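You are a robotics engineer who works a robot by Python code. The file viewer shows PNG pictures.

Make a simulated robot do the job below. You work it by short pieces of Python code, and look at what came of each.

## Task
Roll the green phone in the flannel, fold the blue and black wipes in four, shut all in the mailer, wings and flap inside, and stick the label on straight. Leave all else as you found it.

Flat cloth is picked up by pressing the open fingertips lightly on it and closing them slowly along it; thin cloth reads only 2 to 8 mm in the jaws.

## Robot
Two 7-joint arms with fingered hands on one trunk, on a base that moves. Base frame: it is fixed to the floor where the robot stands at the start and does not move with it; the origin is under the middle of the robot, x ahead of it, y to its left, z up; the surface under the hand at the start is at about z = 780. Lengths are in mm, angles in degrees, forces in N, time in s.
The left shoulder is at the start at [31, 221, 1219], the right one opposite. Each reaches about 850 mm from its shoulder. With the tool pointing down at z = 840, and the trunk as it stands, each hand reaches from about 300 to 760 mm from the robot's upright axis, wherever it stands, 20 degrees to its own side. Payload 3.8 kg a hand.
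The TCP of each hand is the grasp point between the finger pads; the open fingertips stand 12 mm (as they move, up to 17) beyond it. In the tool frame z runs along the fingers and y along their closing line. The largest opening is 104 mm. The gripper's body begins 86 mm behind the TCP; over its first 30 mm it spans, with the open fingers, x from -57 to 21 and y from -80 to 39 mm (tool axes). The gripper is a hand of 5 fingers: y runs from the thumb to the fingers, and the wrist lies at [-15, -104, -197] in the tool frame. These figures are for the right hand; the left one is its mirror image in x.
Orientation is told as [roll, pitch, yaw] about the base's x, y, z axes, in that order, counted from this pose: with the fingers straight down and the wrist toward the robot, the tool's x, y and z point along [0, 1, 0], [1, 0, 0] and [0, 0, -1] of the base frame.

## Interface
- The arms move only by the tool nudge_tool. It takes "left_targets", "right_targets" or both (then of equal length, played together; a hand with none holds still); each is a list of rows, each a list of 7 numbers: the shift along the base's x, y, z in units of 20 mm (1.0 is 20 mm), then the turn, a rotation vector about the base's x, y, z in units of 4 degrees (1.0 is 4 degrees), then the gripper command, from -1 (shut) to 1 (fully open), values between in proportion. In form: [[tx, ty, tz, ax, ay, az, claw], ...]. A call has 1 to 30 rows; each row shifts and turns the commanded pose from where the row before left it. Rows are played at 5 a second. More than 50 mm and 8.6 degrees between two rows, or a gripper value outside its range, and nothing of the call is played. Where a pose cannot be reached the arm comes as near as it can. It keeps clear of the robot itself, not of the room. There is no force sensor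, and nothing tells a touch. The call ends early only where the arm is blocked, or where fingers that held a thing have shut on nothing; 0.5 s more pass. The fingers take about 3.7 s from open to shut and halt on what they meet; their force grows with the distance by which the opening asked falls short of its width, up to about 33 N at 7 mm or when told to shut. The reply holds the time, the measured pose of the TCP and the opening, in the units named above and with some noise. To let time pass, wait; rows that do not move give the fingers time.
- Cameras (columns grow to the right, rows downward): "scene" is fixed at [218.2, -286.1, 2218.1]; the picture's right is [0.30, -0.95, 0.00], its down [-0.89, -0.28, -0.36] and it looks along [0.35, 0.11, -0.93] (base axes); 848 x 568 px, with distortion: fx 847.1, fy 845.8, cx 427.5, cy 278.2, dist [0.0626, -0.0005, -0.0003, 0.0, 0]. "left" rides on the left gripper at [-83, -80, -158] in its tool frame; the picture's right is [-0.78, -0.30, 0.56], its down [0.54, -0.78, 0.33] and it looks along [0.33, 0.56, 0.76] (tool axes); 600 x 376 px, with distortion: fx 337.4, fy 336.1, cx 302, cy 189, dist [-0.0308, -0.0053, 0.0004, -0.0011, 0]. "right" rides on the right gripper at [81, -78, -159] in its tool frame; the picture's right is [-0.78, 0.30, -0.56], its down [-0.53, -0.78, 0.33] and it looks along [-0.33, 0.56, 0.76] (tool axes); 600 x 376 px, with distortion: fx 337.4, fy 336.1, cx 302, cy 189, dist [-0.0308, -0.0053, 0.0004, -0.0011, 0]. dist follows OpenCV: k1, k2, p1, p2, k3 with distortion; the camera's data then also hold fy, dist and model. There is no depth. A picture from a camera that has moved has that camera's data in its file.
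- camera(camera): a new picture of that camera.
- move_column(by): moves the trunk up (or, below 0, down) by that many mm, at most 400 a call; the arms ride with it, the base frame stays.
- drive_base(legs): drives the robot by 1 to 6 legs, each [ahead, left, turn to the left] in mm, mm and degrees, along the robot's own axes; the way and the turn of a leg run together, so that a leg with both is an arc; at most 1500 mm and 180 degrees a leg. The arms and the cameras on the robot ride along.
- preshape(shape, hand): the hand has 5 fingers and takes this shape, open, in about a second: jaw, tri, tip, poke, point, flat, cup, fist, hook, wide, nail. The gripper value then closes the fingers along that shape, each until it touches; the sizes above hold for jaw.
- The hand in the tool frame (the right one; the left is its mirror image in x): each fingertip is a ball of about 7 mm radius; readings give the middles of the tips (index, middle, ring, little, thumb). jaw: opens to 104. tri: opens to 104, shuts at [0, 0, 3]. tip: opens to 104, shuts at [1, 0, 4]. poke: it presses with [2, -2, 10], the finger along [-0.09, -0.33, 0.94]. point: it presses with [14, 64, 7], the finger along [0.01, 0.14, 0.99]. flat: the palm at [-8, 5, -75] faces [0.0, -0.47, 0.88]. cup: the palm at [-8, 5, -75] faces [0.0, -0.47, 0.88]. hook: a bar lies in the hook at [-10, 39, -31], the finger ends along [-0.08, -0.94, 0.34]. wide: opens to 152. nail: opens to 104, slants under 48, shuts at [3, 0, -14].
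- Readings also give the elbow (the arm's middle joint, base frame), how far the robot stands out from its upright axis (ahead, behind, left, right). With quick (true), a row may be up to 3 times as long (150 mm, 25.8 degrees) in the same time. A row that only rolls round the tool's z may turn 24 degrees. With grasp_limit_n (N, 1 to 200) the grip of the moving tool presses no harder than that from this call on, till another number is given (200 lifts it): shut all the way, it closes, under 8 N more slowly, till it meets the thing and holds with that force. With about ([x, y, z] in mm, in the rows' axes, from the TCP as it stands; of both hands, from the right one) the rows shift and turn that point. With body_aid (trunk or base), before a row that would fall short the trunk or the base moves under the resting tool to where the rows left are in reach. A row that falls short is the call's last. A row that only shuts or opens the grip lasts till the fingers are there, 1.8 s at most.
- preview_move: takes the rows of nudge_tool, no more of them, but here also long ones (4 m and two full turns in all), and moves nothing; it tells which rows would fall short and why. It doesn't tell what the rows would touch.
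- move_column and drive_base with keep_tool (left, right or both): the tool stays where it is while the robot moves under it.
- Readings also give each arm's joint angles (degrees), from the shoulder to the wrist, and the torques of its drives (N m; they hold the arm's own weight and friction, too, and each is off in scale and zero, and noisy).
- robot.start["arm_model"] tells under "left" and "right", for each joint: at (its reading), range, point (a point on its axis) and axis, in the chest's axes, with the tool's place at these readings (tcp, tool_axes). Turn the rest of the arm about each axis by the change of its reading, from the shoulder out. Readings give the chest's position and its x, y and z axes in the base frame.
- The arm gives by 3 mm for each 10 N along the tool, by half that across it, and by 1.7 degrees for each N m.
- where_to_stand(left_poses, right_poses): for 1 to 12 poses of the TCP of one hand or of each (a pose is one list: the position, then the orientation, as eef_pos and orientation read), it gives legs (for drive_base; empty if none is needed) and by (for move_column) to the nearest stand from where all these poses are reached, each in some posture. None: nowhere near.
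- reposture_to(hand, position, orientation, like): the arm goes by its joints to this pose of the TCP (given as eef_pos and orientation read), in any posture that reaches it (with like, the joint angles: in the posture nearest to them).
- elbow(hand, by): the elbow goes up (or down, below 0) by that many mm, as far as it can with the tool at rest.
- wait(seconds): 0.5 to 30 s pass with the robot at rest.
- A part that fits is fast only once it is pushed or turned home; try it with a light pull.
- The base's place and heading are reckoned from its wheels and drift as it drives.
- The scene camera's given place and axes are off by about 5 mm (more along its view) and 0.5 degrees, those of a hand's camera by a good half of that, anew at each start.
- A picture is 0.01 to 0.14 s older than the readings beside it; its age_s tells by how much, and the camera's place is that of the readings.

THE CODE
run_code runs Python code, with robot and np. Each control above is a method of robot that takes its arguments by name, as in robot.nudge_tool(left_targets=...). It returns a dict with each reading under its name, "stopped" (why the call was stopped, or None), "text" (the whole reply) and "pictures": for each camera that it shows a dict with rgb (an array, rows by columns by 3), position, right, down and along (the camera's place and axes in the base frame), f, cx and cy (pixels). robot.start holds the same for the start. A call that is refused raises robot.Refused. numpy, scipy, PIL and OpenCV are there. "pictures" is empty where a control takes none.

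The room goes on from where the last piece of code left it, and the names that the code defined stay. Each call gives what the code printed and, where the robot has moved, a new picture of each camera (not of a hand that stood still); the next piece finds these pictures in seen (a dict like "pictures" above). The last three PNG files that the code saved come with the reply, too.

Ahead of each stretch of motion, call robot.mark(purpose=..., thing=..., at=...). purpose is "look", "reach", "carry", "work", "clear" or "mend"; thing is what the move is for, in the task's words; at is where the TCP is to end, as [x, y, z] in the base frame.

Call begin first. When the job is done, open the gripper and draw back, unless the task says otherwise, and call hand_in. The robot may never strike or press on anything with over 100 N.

Request:
begin()

```text
The code runs in /workdir/runs/start0.
t: 0.0
left_eef_pos: [486.3, -84.9, 985.8]
left_orientation: [0.0, 0.2, 0.1]
left_gripper_width: 103.7
left_shape: jaw
left_fingertips: [[-5.2, 58.3, 3.7], [10.8, 58.9, 4.3], [28.2, 60.1, -0.2], [43.6, 57.2, -19.0], [0.6, -59.8, 2.3]]
left_joint angles: [65.7, 7.7, -67.7, 96.5, 26.0, -98.5, 69.5]
left_joint torques: [18.42, -2.41, 8.97, 3.6, -1.02, 0.4, -0.05]
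left_elbow: [294.2, 232.8, 1090.1]
right_eef_pos: [311.7, -479.4, 993.8]
right_orientation: [-0.3, -0.1, -0.1]
right_gripper_width: 103.7
right_shape: jaw
right_fingertips: [[5.9, 58.7, 2.8], [-11.2, 59.0, 3.5], [-28.0, 58.7, 0.0], [-42.5, 57.4, -19.4], [0.1, -58.8, 1.6]]
right_joint angles: [28.0, 137.6, -60.7, 128.3, -42.7, 10.5, 153.5]
right_joint torques: [2.99, 10.64, 4.04, -2.62, 0.14, -0.72, 0.0]
right_elbow: [-36.0, -436.9, 1406.0]
trunk travel left (down, up): [-293.0, 163.0]
robot x, y, heading: [-2.3, 5.5, -0.1]
stands out: [570.0, 320.0, 300.0, 540.0]
chest position: [-8.9, -0.4, 1221.8]
chest axes: [[0.9974, 0.0, -0.0717], [0.0, 1.0, 0.0001], [0.0717, -0.0001, 0.9974]]
at 0 s; pictures: scene, right, left
```

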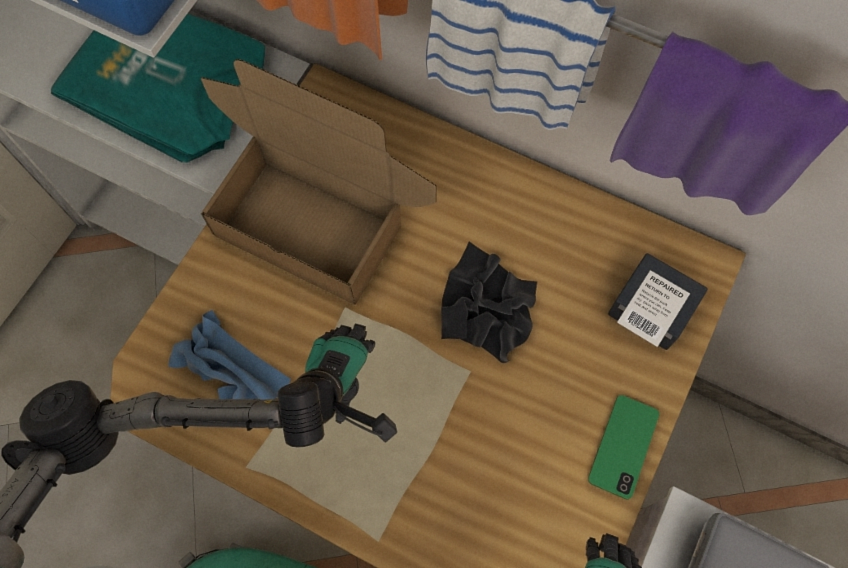

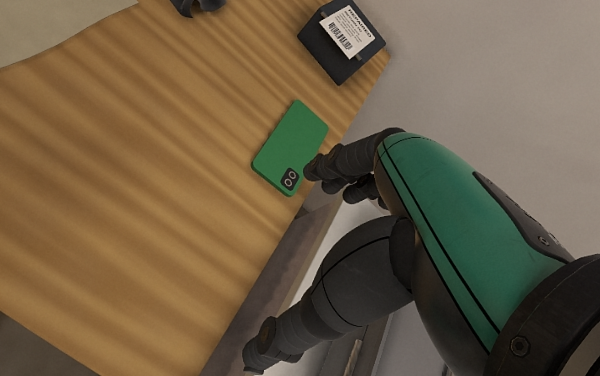

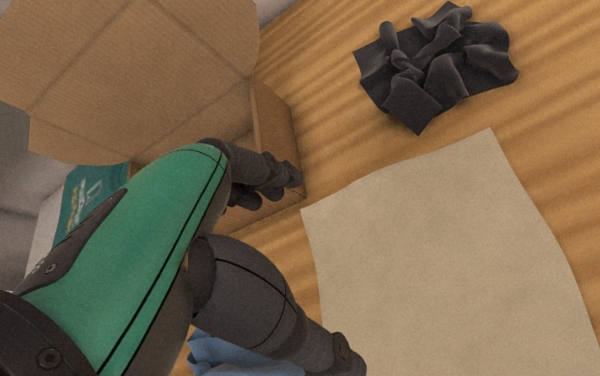

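```python
import numpy as np, cv2, json
from PIL import Image
print(robot.start.keys())
P=robot.start['pictures']
for k,v in P.items():
    print(k,{a:(b if a!='rgb' else b.shape) for a,b in v.items()})
print(json.dumps(robot.start['arm_model'],default=lambda o:np.array(o).tolist()))
im=Image.fromarray(P['scene']['rgb'])
im.resize((1696,1136),Image.LANCZOS).save('s0.png')
```

```text
dict_keys(['stopped', 'text', 't', 'left_eef_pos', 'left_orientation', 'left_gripper_width', 'left_shape', 'left_fingertips', 'left_joint angles', 'left_joint torques', 'left_elbow', 'right_eef_pos', 'right_orientation', 'right_gripper_width', 'right_shape', 'right_fingertips', 'right_joint angles', 'right_joint torques', 'right_elbow', 'trunk travel left (down, up)', 'robot x, y, heading', 'stands out', 'chest position', 'chest axes', 'pictures', 'arm_model'])
scene {'position': array([ 218.2, -286.1, 2218.1]), 'right': array([ 0.3007, -0.9537,  0.    ]), 'down': array([-0.8887, -0.2802, -0.363 ]), 'along': array([ 0.3461,  0.1092, -0.9318]), 'f': 847.1, 'cx': 427.5, 'cy': 278.2, 'fy': 845.8, 'dist': array([ 0.0626, -0.0005, -0.0003,  0.    ,  0.    ]), 'model': 'radial', 'age_s': 0.062, 'rgb': (568, 848, 3)}
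right {'position': array([ 233.5, -396. , 1151.9]), 'right': array([ 0.2923, -0.7741,  0.5616]), 'down': array([-0.7777, -0.5341, -0.3314]), 'along': array([ 0.5565, -0.3399, -0.7582]), 'f': 337.4, 'cx': 302.0, 'cy': 189.0, 'fy': 336.1, 'dist': array([-0.0308, -0.0053,  0.0004, -0.0011,  0.    ]), 'model': 'radial', 'age_s': 0.071, 'rgb': (376, 600, 3)}
left {'position': array([ 407.5, -168.4, 1144. ]), 'right': array([-0.2976, -0.7766, -0.5553]), 'down': array([-0.7778,  0.5345, -0.3307]), 'along': array([ 0.5536,  0.3335, -0.763 ]), 'f': 337.4, 'cx': 302.0, 'cy': 189.0, 'fy': 336.1, 'dist': array([-0.0308, -0.0053,  0.0004, -0.0011,  0.    ]), 'model': 'radial', 'age_s': 0.086, 'rgb': (376, 600, 3)}
{"left": {"at": [65.74, 7.74, -67.72, 96.53, 26.04, -98.51, 69.54], "range": [[-66.0, 170.0], [-23.0, 147.0], [-147.0, 147.0], [2.0, 144.0], [-164.0, 164.0], [-115.0, 115.0], [-172.0, 172.0]], "point": [[39.8, 152.2, 0.2], [39.8, 221.3, 0.2], [118.9, 233.1, -35.4], [311.6, 233.5, -109.9], [356.3, 137.1, -85.3], [393.1, -69.5, -9.7], [429.2, -69.5, -51.3]], "axis": [[0.0, -1.0, 0.0001], [0.4108, 0.0001, 0.9117], [-0.9034, -0.1346, 0.4071], [-0.3336, -0.3758, -0.8646], [-0.1649, 0.9262, -0.3389], [-0.7072, -0.3506, -0.6139], [-0.6555, -0.0001, 0.7552]], "slides": [false, false, false, false, false, false, false], "tcp": [510.9, -84.5, -199.3], "tool_axes": [[-0.0009, 1.0, -0.0007], [0.9976, 0.001, 0.069], [0.069, -0.0006, -0.9976]]}, "right": {"at": [28.04, 137.58, -60.7, 128.31, -42.72, 10.54, 153.49], "range": [[-66.0, 170.0], [-23.0, 147.0], [-147.0, 147.0], [2.0, 144.0], [-164.0, 164.0], [-115.0, 115.0], [-172.0, 172.0]], "point": [[39.8, -151.9, 0.3], [39.8, -220.9, 0.3], [9.4, -280.0, 57.4], [-40.6, -436.9, 182.0], [45.3, -473.5, 125.6], [217.2, -493.0, -15.0], [253.5,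 -493.3, -56.4]], "axis": [[0.0, -1.0, 0.0001], [-0.8826, -0.0001, -0.4702], [-0.3471, -0.6745, 0.6516], [0.6145, 0.3614, 0.7013], [0.7711, -0.0871, -0.6307], [0.3382, 0.8953, 0.2899], [0.6594, -0.0057, -0.7518]], "slides": [false, false, false, false, false, false, false], "tcp": [336.1, -479.3, -204.0], "tool_axes": [[0.003, 1.0, -0.005], [0.9972, -0.0026, 0.0742], [0.0742, -0.0052, -0.9972]]}}
at 0 s; pictures: s0.png
```

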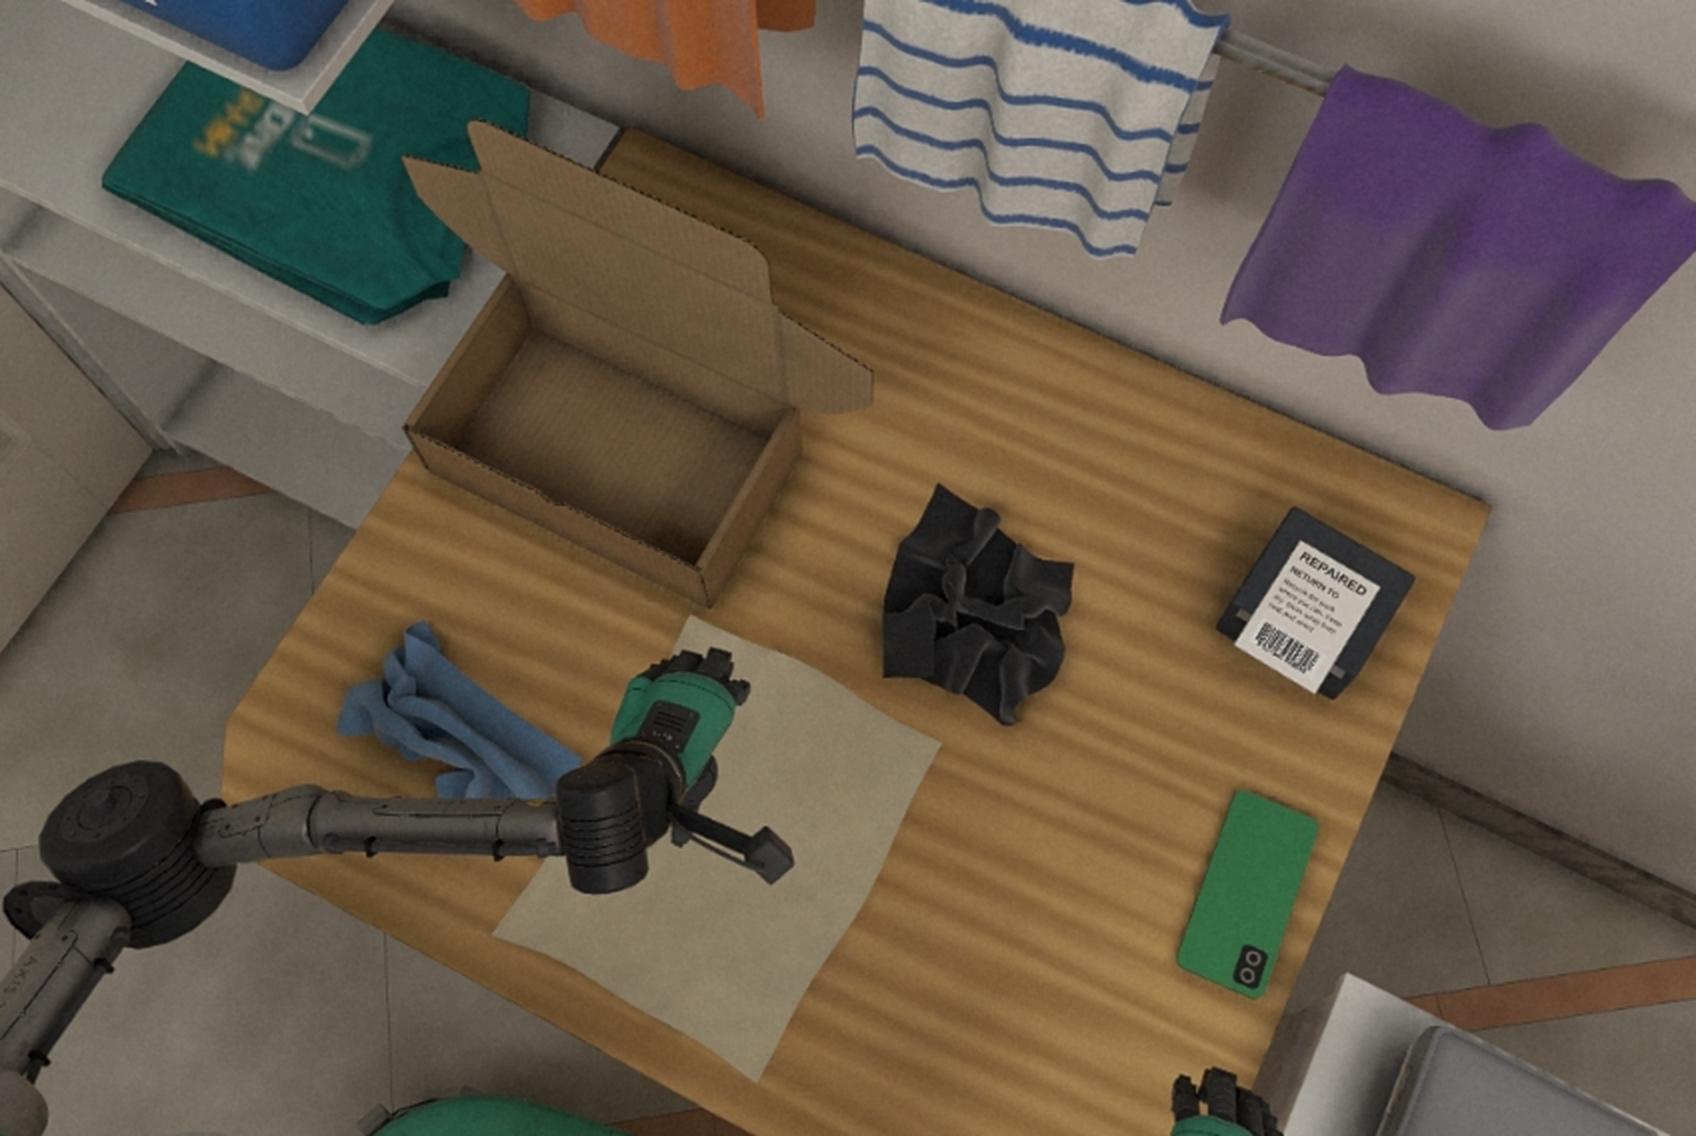

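```python
from scipy.spatial.transform import Rotation as Rot
def Kof(c): return np.array([[c['f'],0,c['cx']],[0,c.get('fy',c['f']),c['cy']],[0,0,1.]])
def Rc(c): return np.array([c['right'],c['down'],c['along']],float)
def ray(c,uv):
    p=cv2.undistortPoints(np.array(uv,float).reshape(-1,1,2),Kof(c),np.array(c['dist'],float)).reshape(-1,2)
    d=np.c_[p,np.ones(len(p))]@Rc(c)
    return d/np.linalg.norm(d,axis=1)[:,None]
def bp(c,uv,z=780):
    d=ray(c,uv); o=np.array(c['position'],float)
    r=o+d*((z-o[2])/d[:,2])[:,None]
    return r[0] if np.ndim(uv)==1 else r
def proj(c,X):
    X=np.array(X,float); sh=X.shape
    Xc=(X.reshape(-1,3)-np.array(c['position']))@Rc(c).T
    x=Xc[:,0]/Xc[:,2];y=Xc[:,1]/Xc[:,2]
    k1,k2,p1,p2,k3=c['dist'];r2=x*x+y*y
    f=1+k1*r2+k2*r2*r2+k3*r2**3
    xd=x*f+2*p1*x*y+p2*(r2+2*x*x);yd=y*f+p1*(r2+2*y*y)+2*p2*x*y
    uv=np.c_[c['f']*xd+c['cx'],c.get('fy',c['f'])*yd+c['cy']]
    uv[(Xc[:,2]<=0)|(r2>3)]=-1000
    return uv.reshape(sh[:-1]+(2,))
def tri(obs):
    A=np.zeros((3,3));b=np.zeros(3);L=[]
    for c,uv in obs:
        d=ray(c,uv)[0];o=np.array(c['position'],float);M=np.eye(3)-np.outer(d,d);A+=M;b+=M@o;L.append((M,o))
    X=np.linalg.solve(A,b)
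    return X.round(1),[round(float(np.linalg.norm(M@(X-o))),1) for M,o in L]
def top(c,x0,x1,y0,y1,z=780,s=1.5,fn=None,grid=50,gain=1.0):
    # picture: up = +x, left = +y
    H=int((x1-x0)*s);W=int((y1-y0)*s)
    xs=x1-(np.arange(H)+.5)/s; ys=y1-(np.arange(W)+.5)/s
    G=np.stack(np.broadcast_arrays(xs[:,None],ys[None,:],np.full((1,1),z)),-1)
    uv=proj(c,G).astype(np.float32)
    im=cv2.remap(c['rgb'],uv[...,0],uv[...,1],cv2.INTER_CUBIC)
    if gain!=1: im=(255*(im/255.)**(1/gain)).astype(np.uint8)
    im=np.ascontiguousarray(im)
    if grid:
        ov=im.copy()
        for x in range(int(np.ceil(x0/grid))*grid,int(x1)+1,grid):
            v=int((x1-x)*s);cv2.line(ov,(0,v),(W,v),(0,255,255),1)
        for y in range(int(np.ceil(y0/grid))*grid,int(y1)+1,grid):
            u=int((y1-y)*s);cv2.line(ov,(u,0),(u,H),(0,255,255),1)
        im=cv2.addWeighted(im,.75,ov,.25,0)
        for x in range(int(np.ceil(x0/grid))*grid,int(x1)+1,grid):
            v=int((x1-x)*s);cv2.putText(im,str(x),(2,v-2),0,.45,(255,255,0),1,cv2.LINE_AA)
        for y in range(int(np.ceil(y0/grid))*grid,int(y1)+1,grid):
            u=int((y1-y)*s);cv2.putText(im,str(y),(u+2,12),0,.45,(255,255,0),1,cv2.LINE_AA)
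    if fn: Image.fromarray(im).save(fn)
    return im
def crop(c,u0,v0,u1,v1,s=4,fn=None,gain=1.0,grid=20):
    im=cv2.resize(c['rgb'][v0:v1,u0:u1],None,fx=s,fy=s,interpolation=cv2.INTER_CUBIC)
    if gain!=1: im=(255*(im/255.)**(1/gain)).astype(np.uint8)
    im=np.ascontiguousarray(im)
    if grid:
        for u in range(-(-u0//grid)*grid,u1,grid):
            x=int((u-u0+.5)*s);cv2.line(im,(x,0),(x,8),(255,255,0),1);cv2.putText(im,str(u),(x+2,20),0,.4,(255,255,0),1,cv2.LINE_AA)
        for v in range(-(-v0//grid)*grid,v1,grid):
            y=int((v-v0+.5)*s);cv2.line(im,(0,y),(8,y),(255,255,0),1);cv2.putText(im,str(v),(10,y+4),0,.4,(255,255,0),1,cv2.LINE_AA)
    if fn: Image.fromarray(im).save(fn)
    return im
S0=P['scene'];L0=P['left'];R0=P['right']
top(S0,150,1000,-650,450,s=1.4,fn='t0.png',gain=1.2)
crop(S0,170,30,470,330,4,'c1.png',gain=1.3)
crop(S0,420,220,730,520,4,'c2.png',gain=1.5)
```

```text
at 0 s; pictures: t0.png, c1.png, c2.png
```

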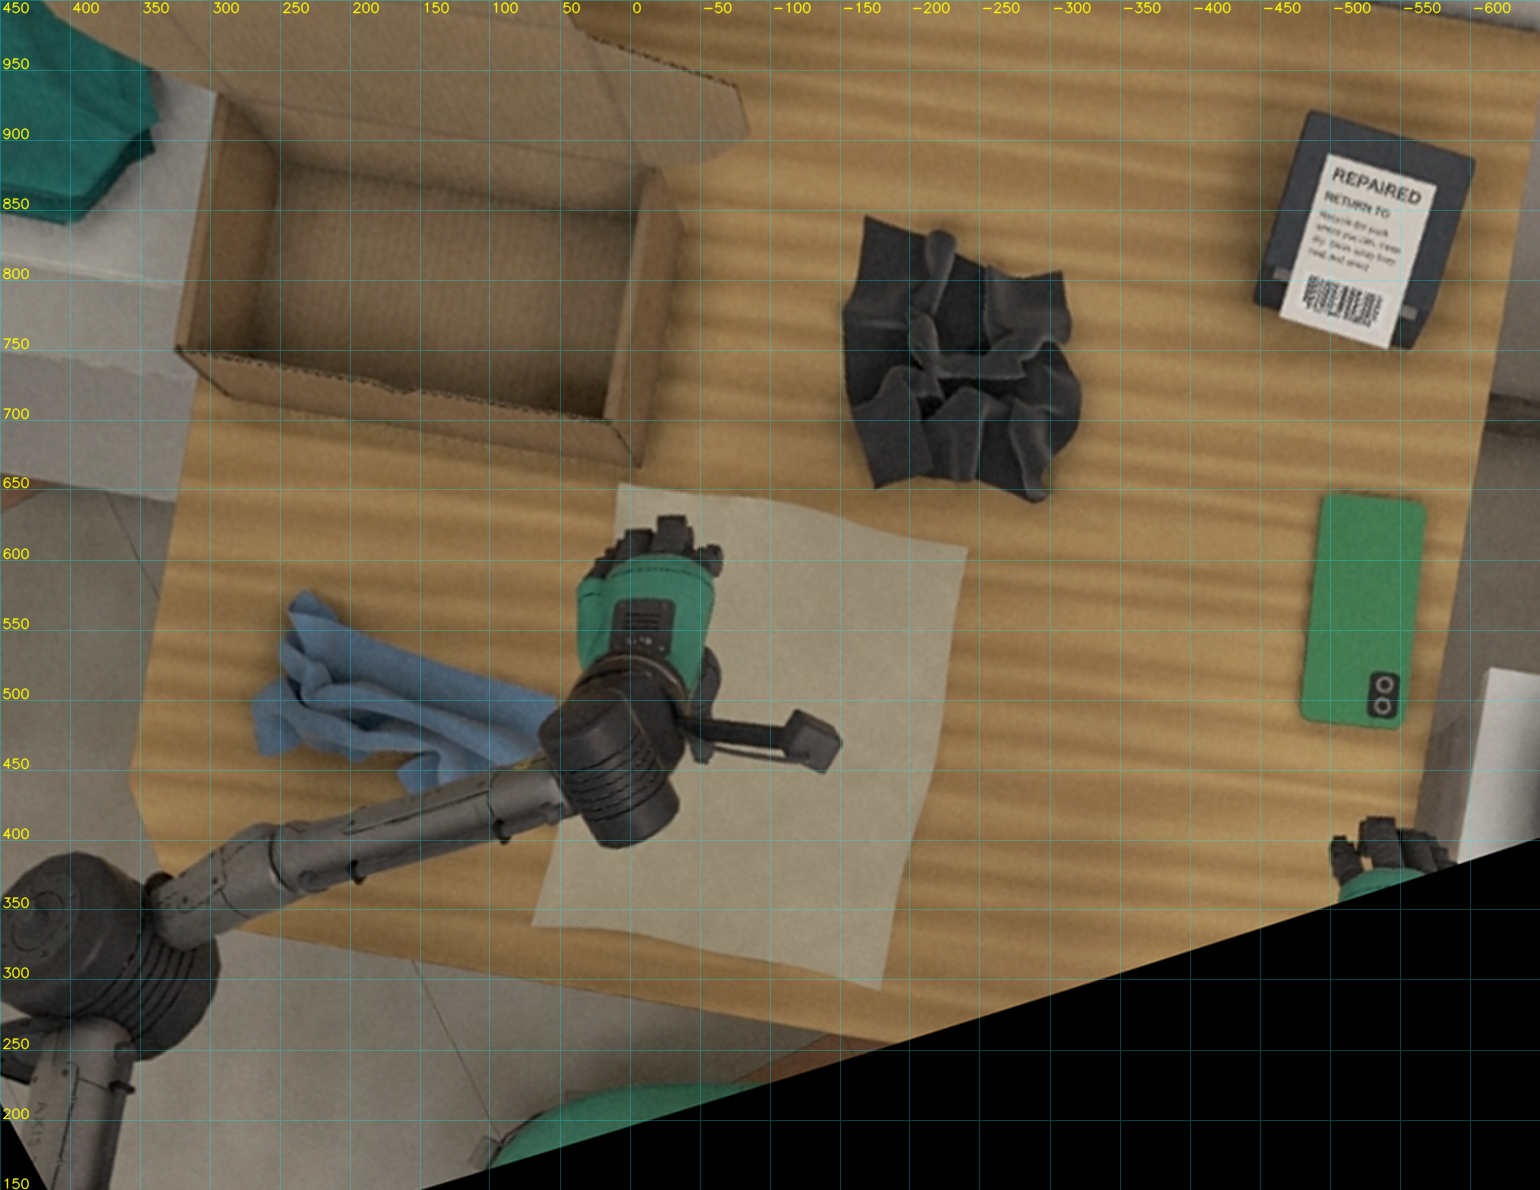

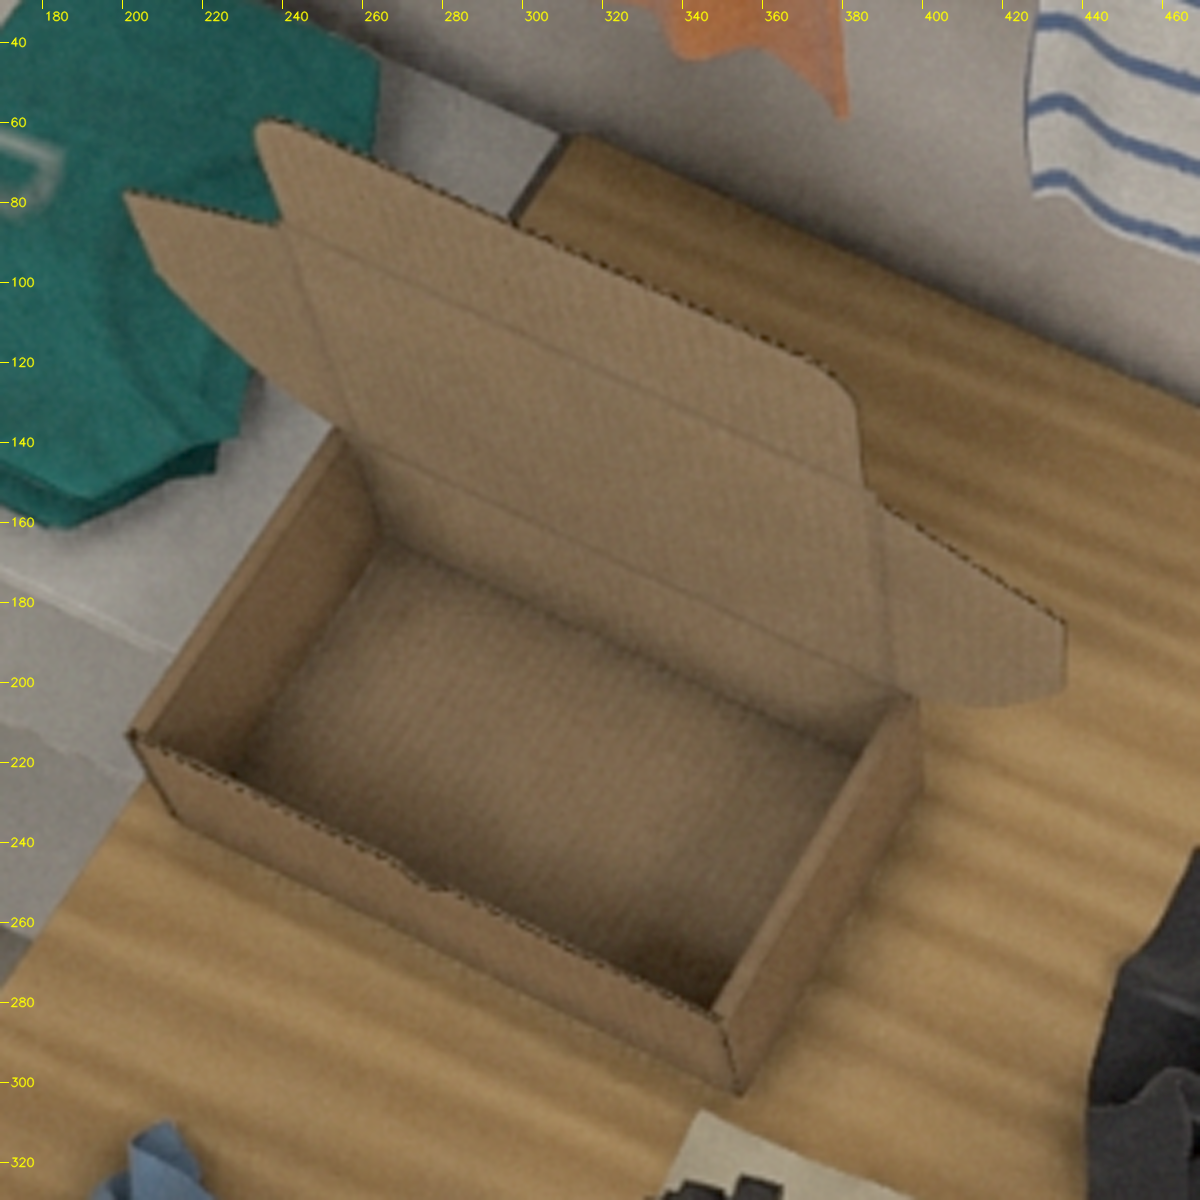

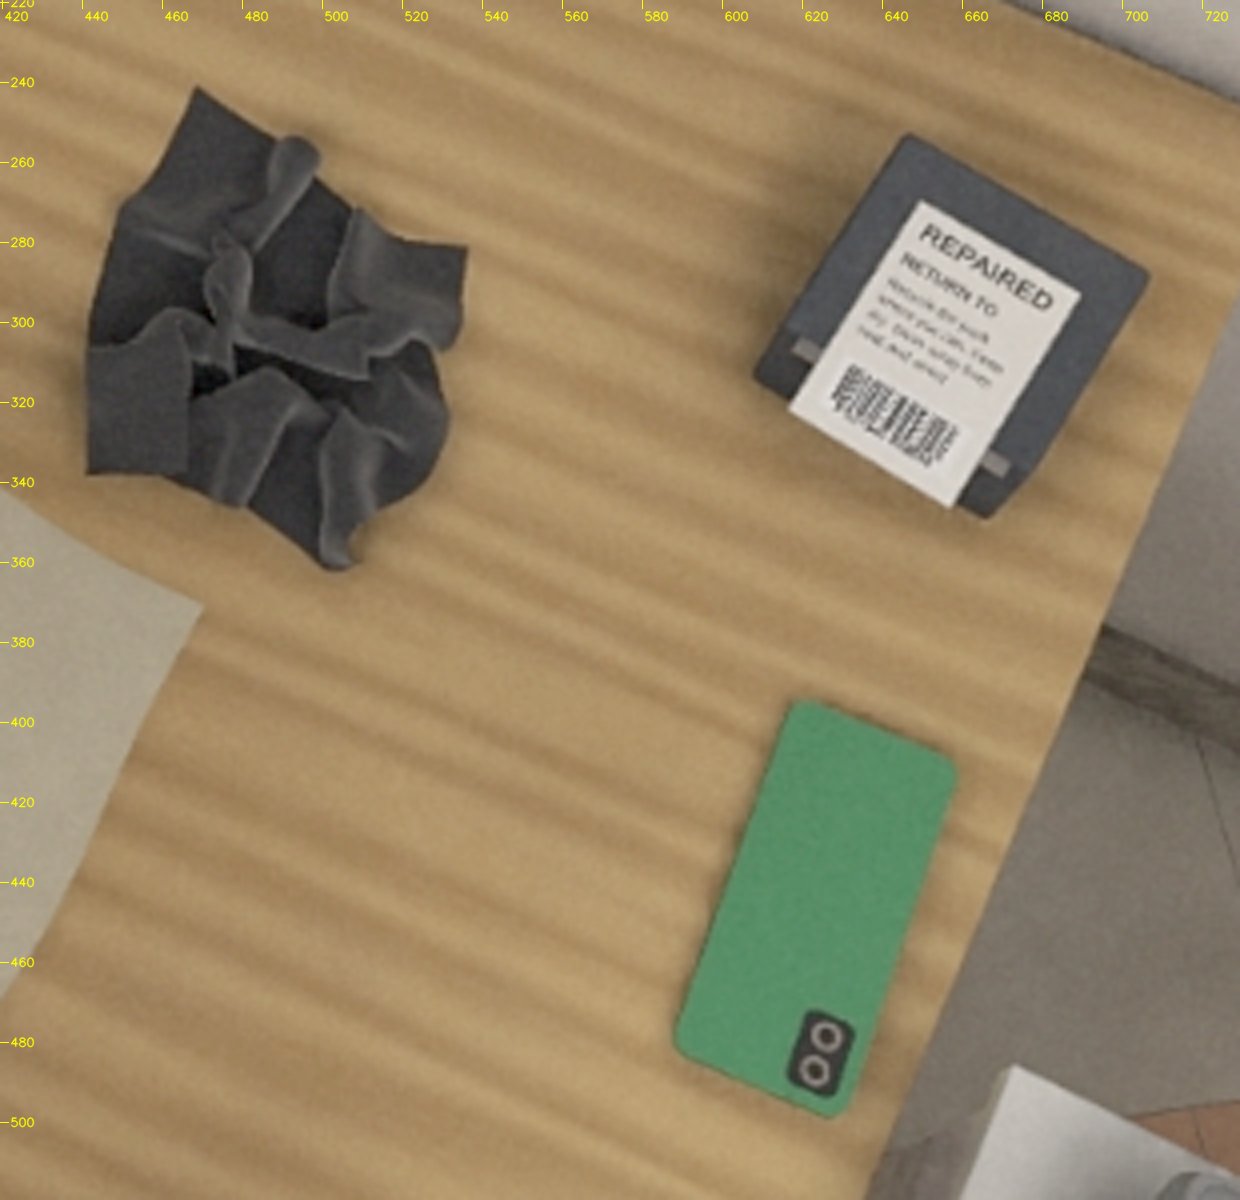

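```python
crop(R0,230,0,420,210,6,'c1.png',gain=1.4,grid=10)
crop(L0,0,0,600,376,2.6,'c2.png',gain=1.4)
crop(S0,150,290,480,550,4,'c3.png',gain=1.3)
```

```text
at 0 s; pictures: c1.png, c2.png, c3.png
```

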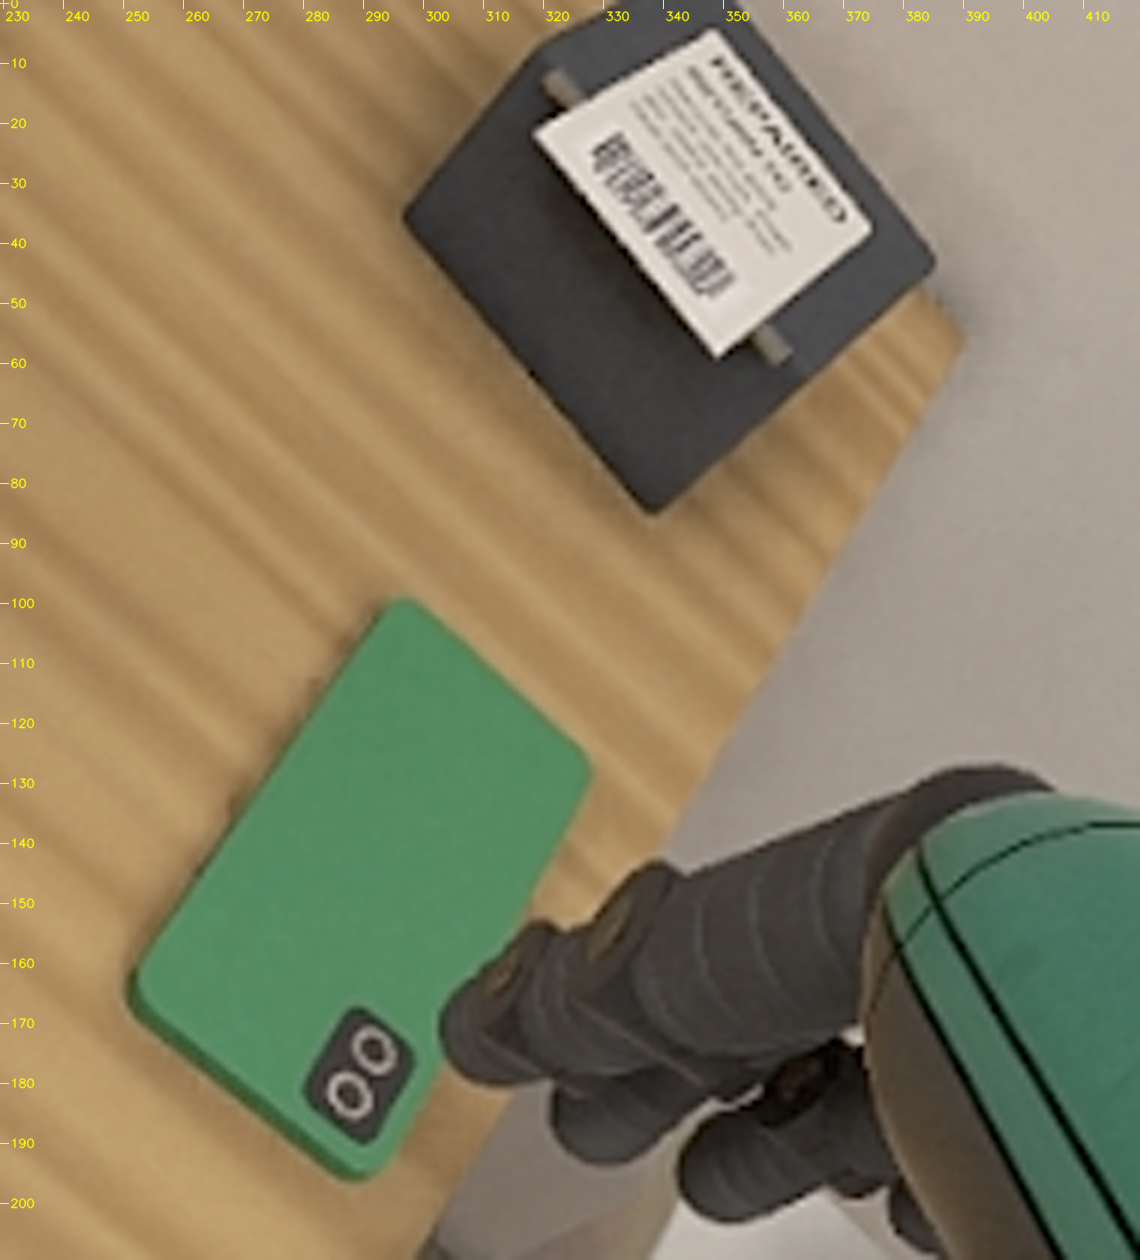

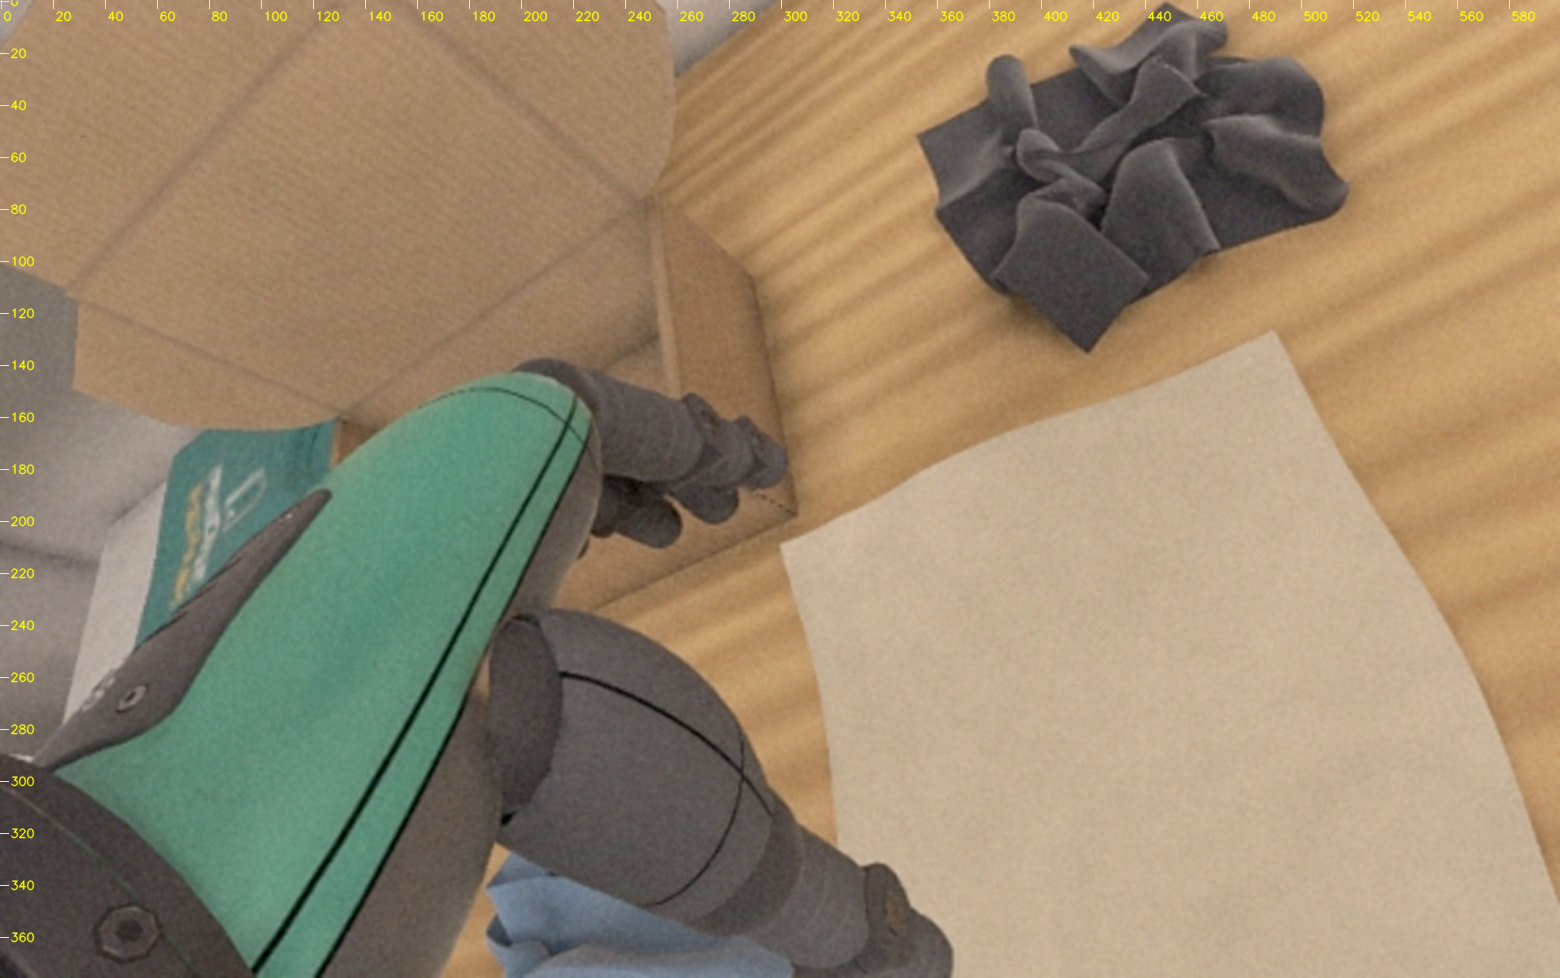

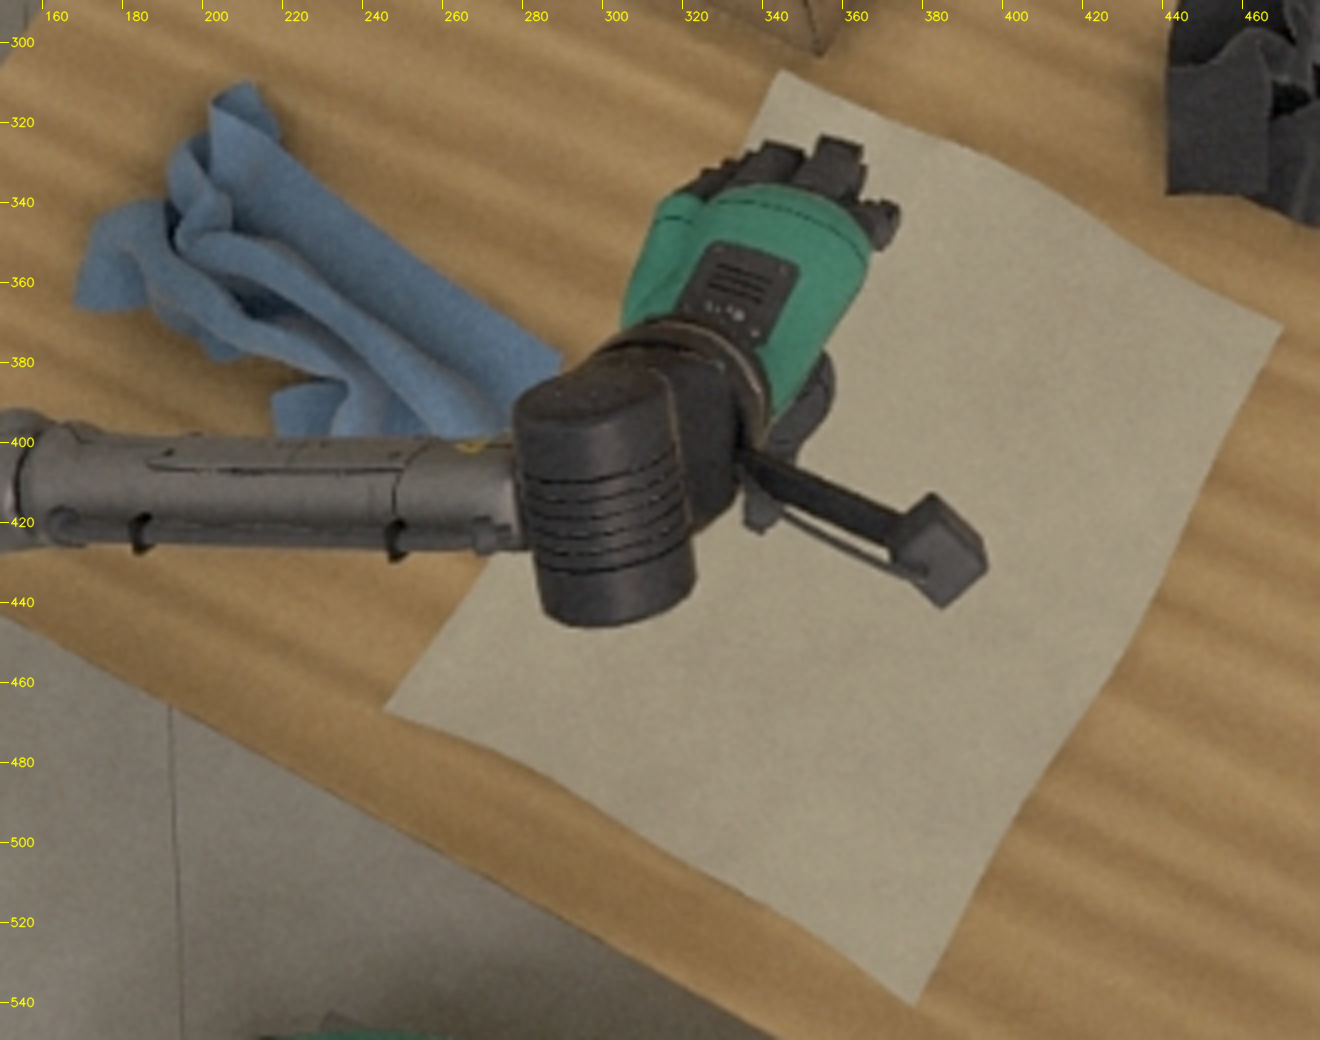

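```python
def px(u0,v0,s,x,y): return (u0+x/s-.5,v0+y/s-.5)
cL=lambda x,y:px(0,0,2.6,x,y)
cR=lambda x,y:px(230,0,6,x,y)
cS3=lambda x,y:px(150,290,4,x,y)
cS2=lambda x,y:px(420,220,4,x,y)
cS1=lambda x,y:px(170,30,4,x,y)
print('flannel FL',tri([(S0,cS3(781,69)),(L0,cL(780,545))]))
print('flannel FR',tri([(S0,cS3(1283,327)),(L0,cL(1275,330))]))
print('black NL',tri([(S0,cS2(87,473)),(L0,cL(1088,352))]))
print('black FL',tri([(S0,cS2(197,86)),(L0,cL(917,134))]))
print('black FR',tri([(S0,cS2(468,247)),(L0,cL(1166,2))]))
print('box front right bottom',tri([(S0,cS1(741,1094)),(L0,cL(797,515))]))
print('box back right top',tri([(S0,cS1(916,695)),(L0,cL(657,195))]))
print('box back right bot',tri([(S0,cS1(925,790)),(L0,cL(755,280))]))
print('lid top-left',tri([(S0,cS1(281,222)),(L0,cL(72,293))]))
print('wing L tip',tri([(S0,cS1(124,192)),(L0,cL(72,389))]))
print('lens1',tri([(S0,cS2(826,1036)),(R0,cR(374,1050))]))
print('lens2',tri([(S0,cS2(815,1071)),(R0,cR(350,1096))]))
for n,a,b in [('label NL',(789,409),(532,133)),('label NR',(951,507),(717,358)),('label FR',(1081,293),(872,229)),('label FL',(920,200),(715,29)),('disp FR',(1151,274),(938,262)),('disp NL bot',(753,378),(402,215)),('disp NR bot',(988,520),(654,516))]:
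    print(n,tri([(S0,cS2(*a)),(R0,cR(*b))]))
print('table far right',tri([(S0,(745,253)),(R0,cR(966,342))]))
for n,a in [('NL',(383,709)),('NR',(916,1007)),('FR',(1283,327)),('FL',(781,69))]: print(n,bp(S0,cS3(*a),781).round(1))
for a in [(794,694),(963,762),(841,1124),(668,1048)]: print(bp(S0,cS2(*a),789).round(1))
```

```text
flannel FL (array([660. ,  13.3, 759.8]), [1.9, 1.9])
flannel FR (array([ 610.3, -243.3,  762.9]), [3.6, 3.6])
black NL (array([ 658.8, -175.3,  752.7]), [2.6, 2.6])
black FL (array([ 852.6, -168.7,  764.1]), [1.8, 1.8])
black FR (array([ 810. , -311.3,  766.3]), [3.3, 3.3])
box front right bottom (array([ 6.744e+02, -5.000e-01,  7.538e+02]), [1.8, 1.8])
box back right top (array([845.7, -33.7, 856.1]), [0.1, 0.1])
box back right bot (array([843.1, -35.4, 761.4]), [0.5, 0.5])
lid top-left (array([ 887.7,  247.6, 1035.8]), [1.2, 1.2])
wing L tip (array([ 899.9,  331.5, 1001.5]), [2.1, 2.1])
lens1 (array([ 508.9, -536. ,  791.1]), [0.8, 0.8])
lens2 (array([ 493.7, -534.7,  791.5]), [0.8, 0.8])
label NL (array([ 746.9, -454.8,  850.5]), [0.5, 0.5])
label NR (array([ 724.8, -528.2,  851.3]), [0.6, 0.6])
label FR (array([ 834.8, -560.9,  852.3]), [0.6, 0.6])
label FL (array([ 856.3, -487.5,  852.4]), [0.1, 0.1])
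disp FR (array([ 853.1, -588.1,  850.5]), [0.3, 0.3])
disp NL bot (array([ 783.4, -445.3,  780.4]), [0.1, 0.1])
disp NR bot (array([ 749.7, -557.5,  781.5]), [0.2, 0.2])
table far right (array([ 976.1, -657.4,  775.7]), [0.4, 0.4])
NL [338.6  70.4 781. ]
NR [ 292.6 -179.6  781. ]
FR [ 608.  -241.3  781. ]
FL [654.7   7.5 781. ]
[ 645.5 -493.4  789. ]
[ 638.4 -567.7  789. ]
[ 476.5 -550.5  789. ]
[ 484.5 -476.6  789. ]
at 0 s; pictures: none, as the robot has not moved
```

```python
pairs=[('flFL',cS3(781,69),L0,cL(780,545),781),('flFR',cS3(1283,327),L0,cL(1275,330),781),('blkNL',cS2(87,473),L0,cL(1088,352),781),('blkFL',cS2(197,86),L0,cL(917,134),781),('box',cS1(741,1094),L0,cL(797,515),780),
('lens1',cS2(826,1036),R0,cR(374,1050),790),('dispNL',cS2(753,378),R0,cR(402,215),780),('dispNR',cS2(988,520),R0,cR(654,516),780),('tab',(745,253),R0,cR(966,342),780)]
for n,a,c,b,z in pairs: print(n,bp(S0,a,z).round(1),bp(c,b,z).round(1),(bp(c,b,z)-bp(S0,a,z)).round(1))
RZ=np.array([[0,1,0],[1,0,0],[0,0,-1.]]).T
def Rof(o): return Rot.from_euler('xyz',o,degrees=True).as_matrix()@RZ
def Oof(R): return Rot.from_matrix(R@RZ.T).as_euler('xyz',degrees=True)
st=robot.start
def tipsW(r,h): return np.array(r[h+'_eef_pos'])+np.array(r[h+'_fingertips'])@Rof(r[h+'_orientation']).T
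for h,c in (('left',L0),('right',R0)):
    print(h,proj(c,tipsW(st,h)).round(1).tolist())
print('scene tips',proj(S0,tipsW(st,'left')).round(1).tolist(),proj(S0,tipsW(st,'right')).round(1).tolist())
crop(R0,200,120,450,376,4.5,'c1.png',gain=1.5,grid=10)
crop(R0,0,0,240,120,5,'c2.png',gain=1.5,grid=10)
print(robot.where_to_stand(right_poses=[[561,-522,795,0,0,84],[540,-105,797,0,0,-11],[310,-150,795,0,0,20],[600,-200,795,0,0,20]],left_poses=[[345,40,795,0,0,-40],[640,0,795,0,0,-40]]))
```

```text
flFL [654.7   7.5 781. ] [644.9   4.7 781. ] [-9.8 -2.8  0. ]
flFR [ 608.  -241.3  781. ] [ 598.1 -242.1  781. ] [-9.9 -0.8  0. ]
blkNL [ 651.2 -175.   781. ] [ 639.7 -177.1  781. ] [-11.4  -2.1   0. ]
blkFL [ 845.6 -168.3  781. ] [ 832.3 -170.4  781. ] [-13.2  -2.1   0. ]
box [667.2  -7.1 780. ] [655.5 -10.4 780. ] [-11.7  -3.3   0. ]
lens1 [ 508.8 -537.   790. ] [ 510.  -535.6  790. ] [1.2 1.4 0. ]
dispNL [ 783.6 -445.5  780. ] [ 784.1 -445.2  780. ] [0.5 0.3 0. ]
dispNR [ 750.2 -558.   780. ] [ 751.8 -557.9  780. ] [1.6 0.1 0. ]
tab [ 973.9 -656.   780. ] [ 967.6 -654.8  780. ] [-6.3  1.2  0. ]
left [[284.6, 172.4], [267.2, 184.9], [244.1, 194.8], [209.0, 201.5], [339.6, 361.2]]
right [[316.7, 171.5], [335.2, 185.2], [356.3, 196.8], [391.5, 200.6], [260.8, 360.2]]
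scene tips [[368.9, 346.4], [359.1, 343.2], [348.3, 338.3], [336.9, 333.4], [339.0, 418.9]] [[590.7, 541.2], [602.8, 545.1], [615.4, 549.1], [628.7, 552.7], [574.7, 631.9]]
{'stopped': None, 'text': 'legs: None\nby: None', 'legs': None, 'by': None, 'pictures': {}}
at 0 s; pictures: scene, c1.png, c2.png
```

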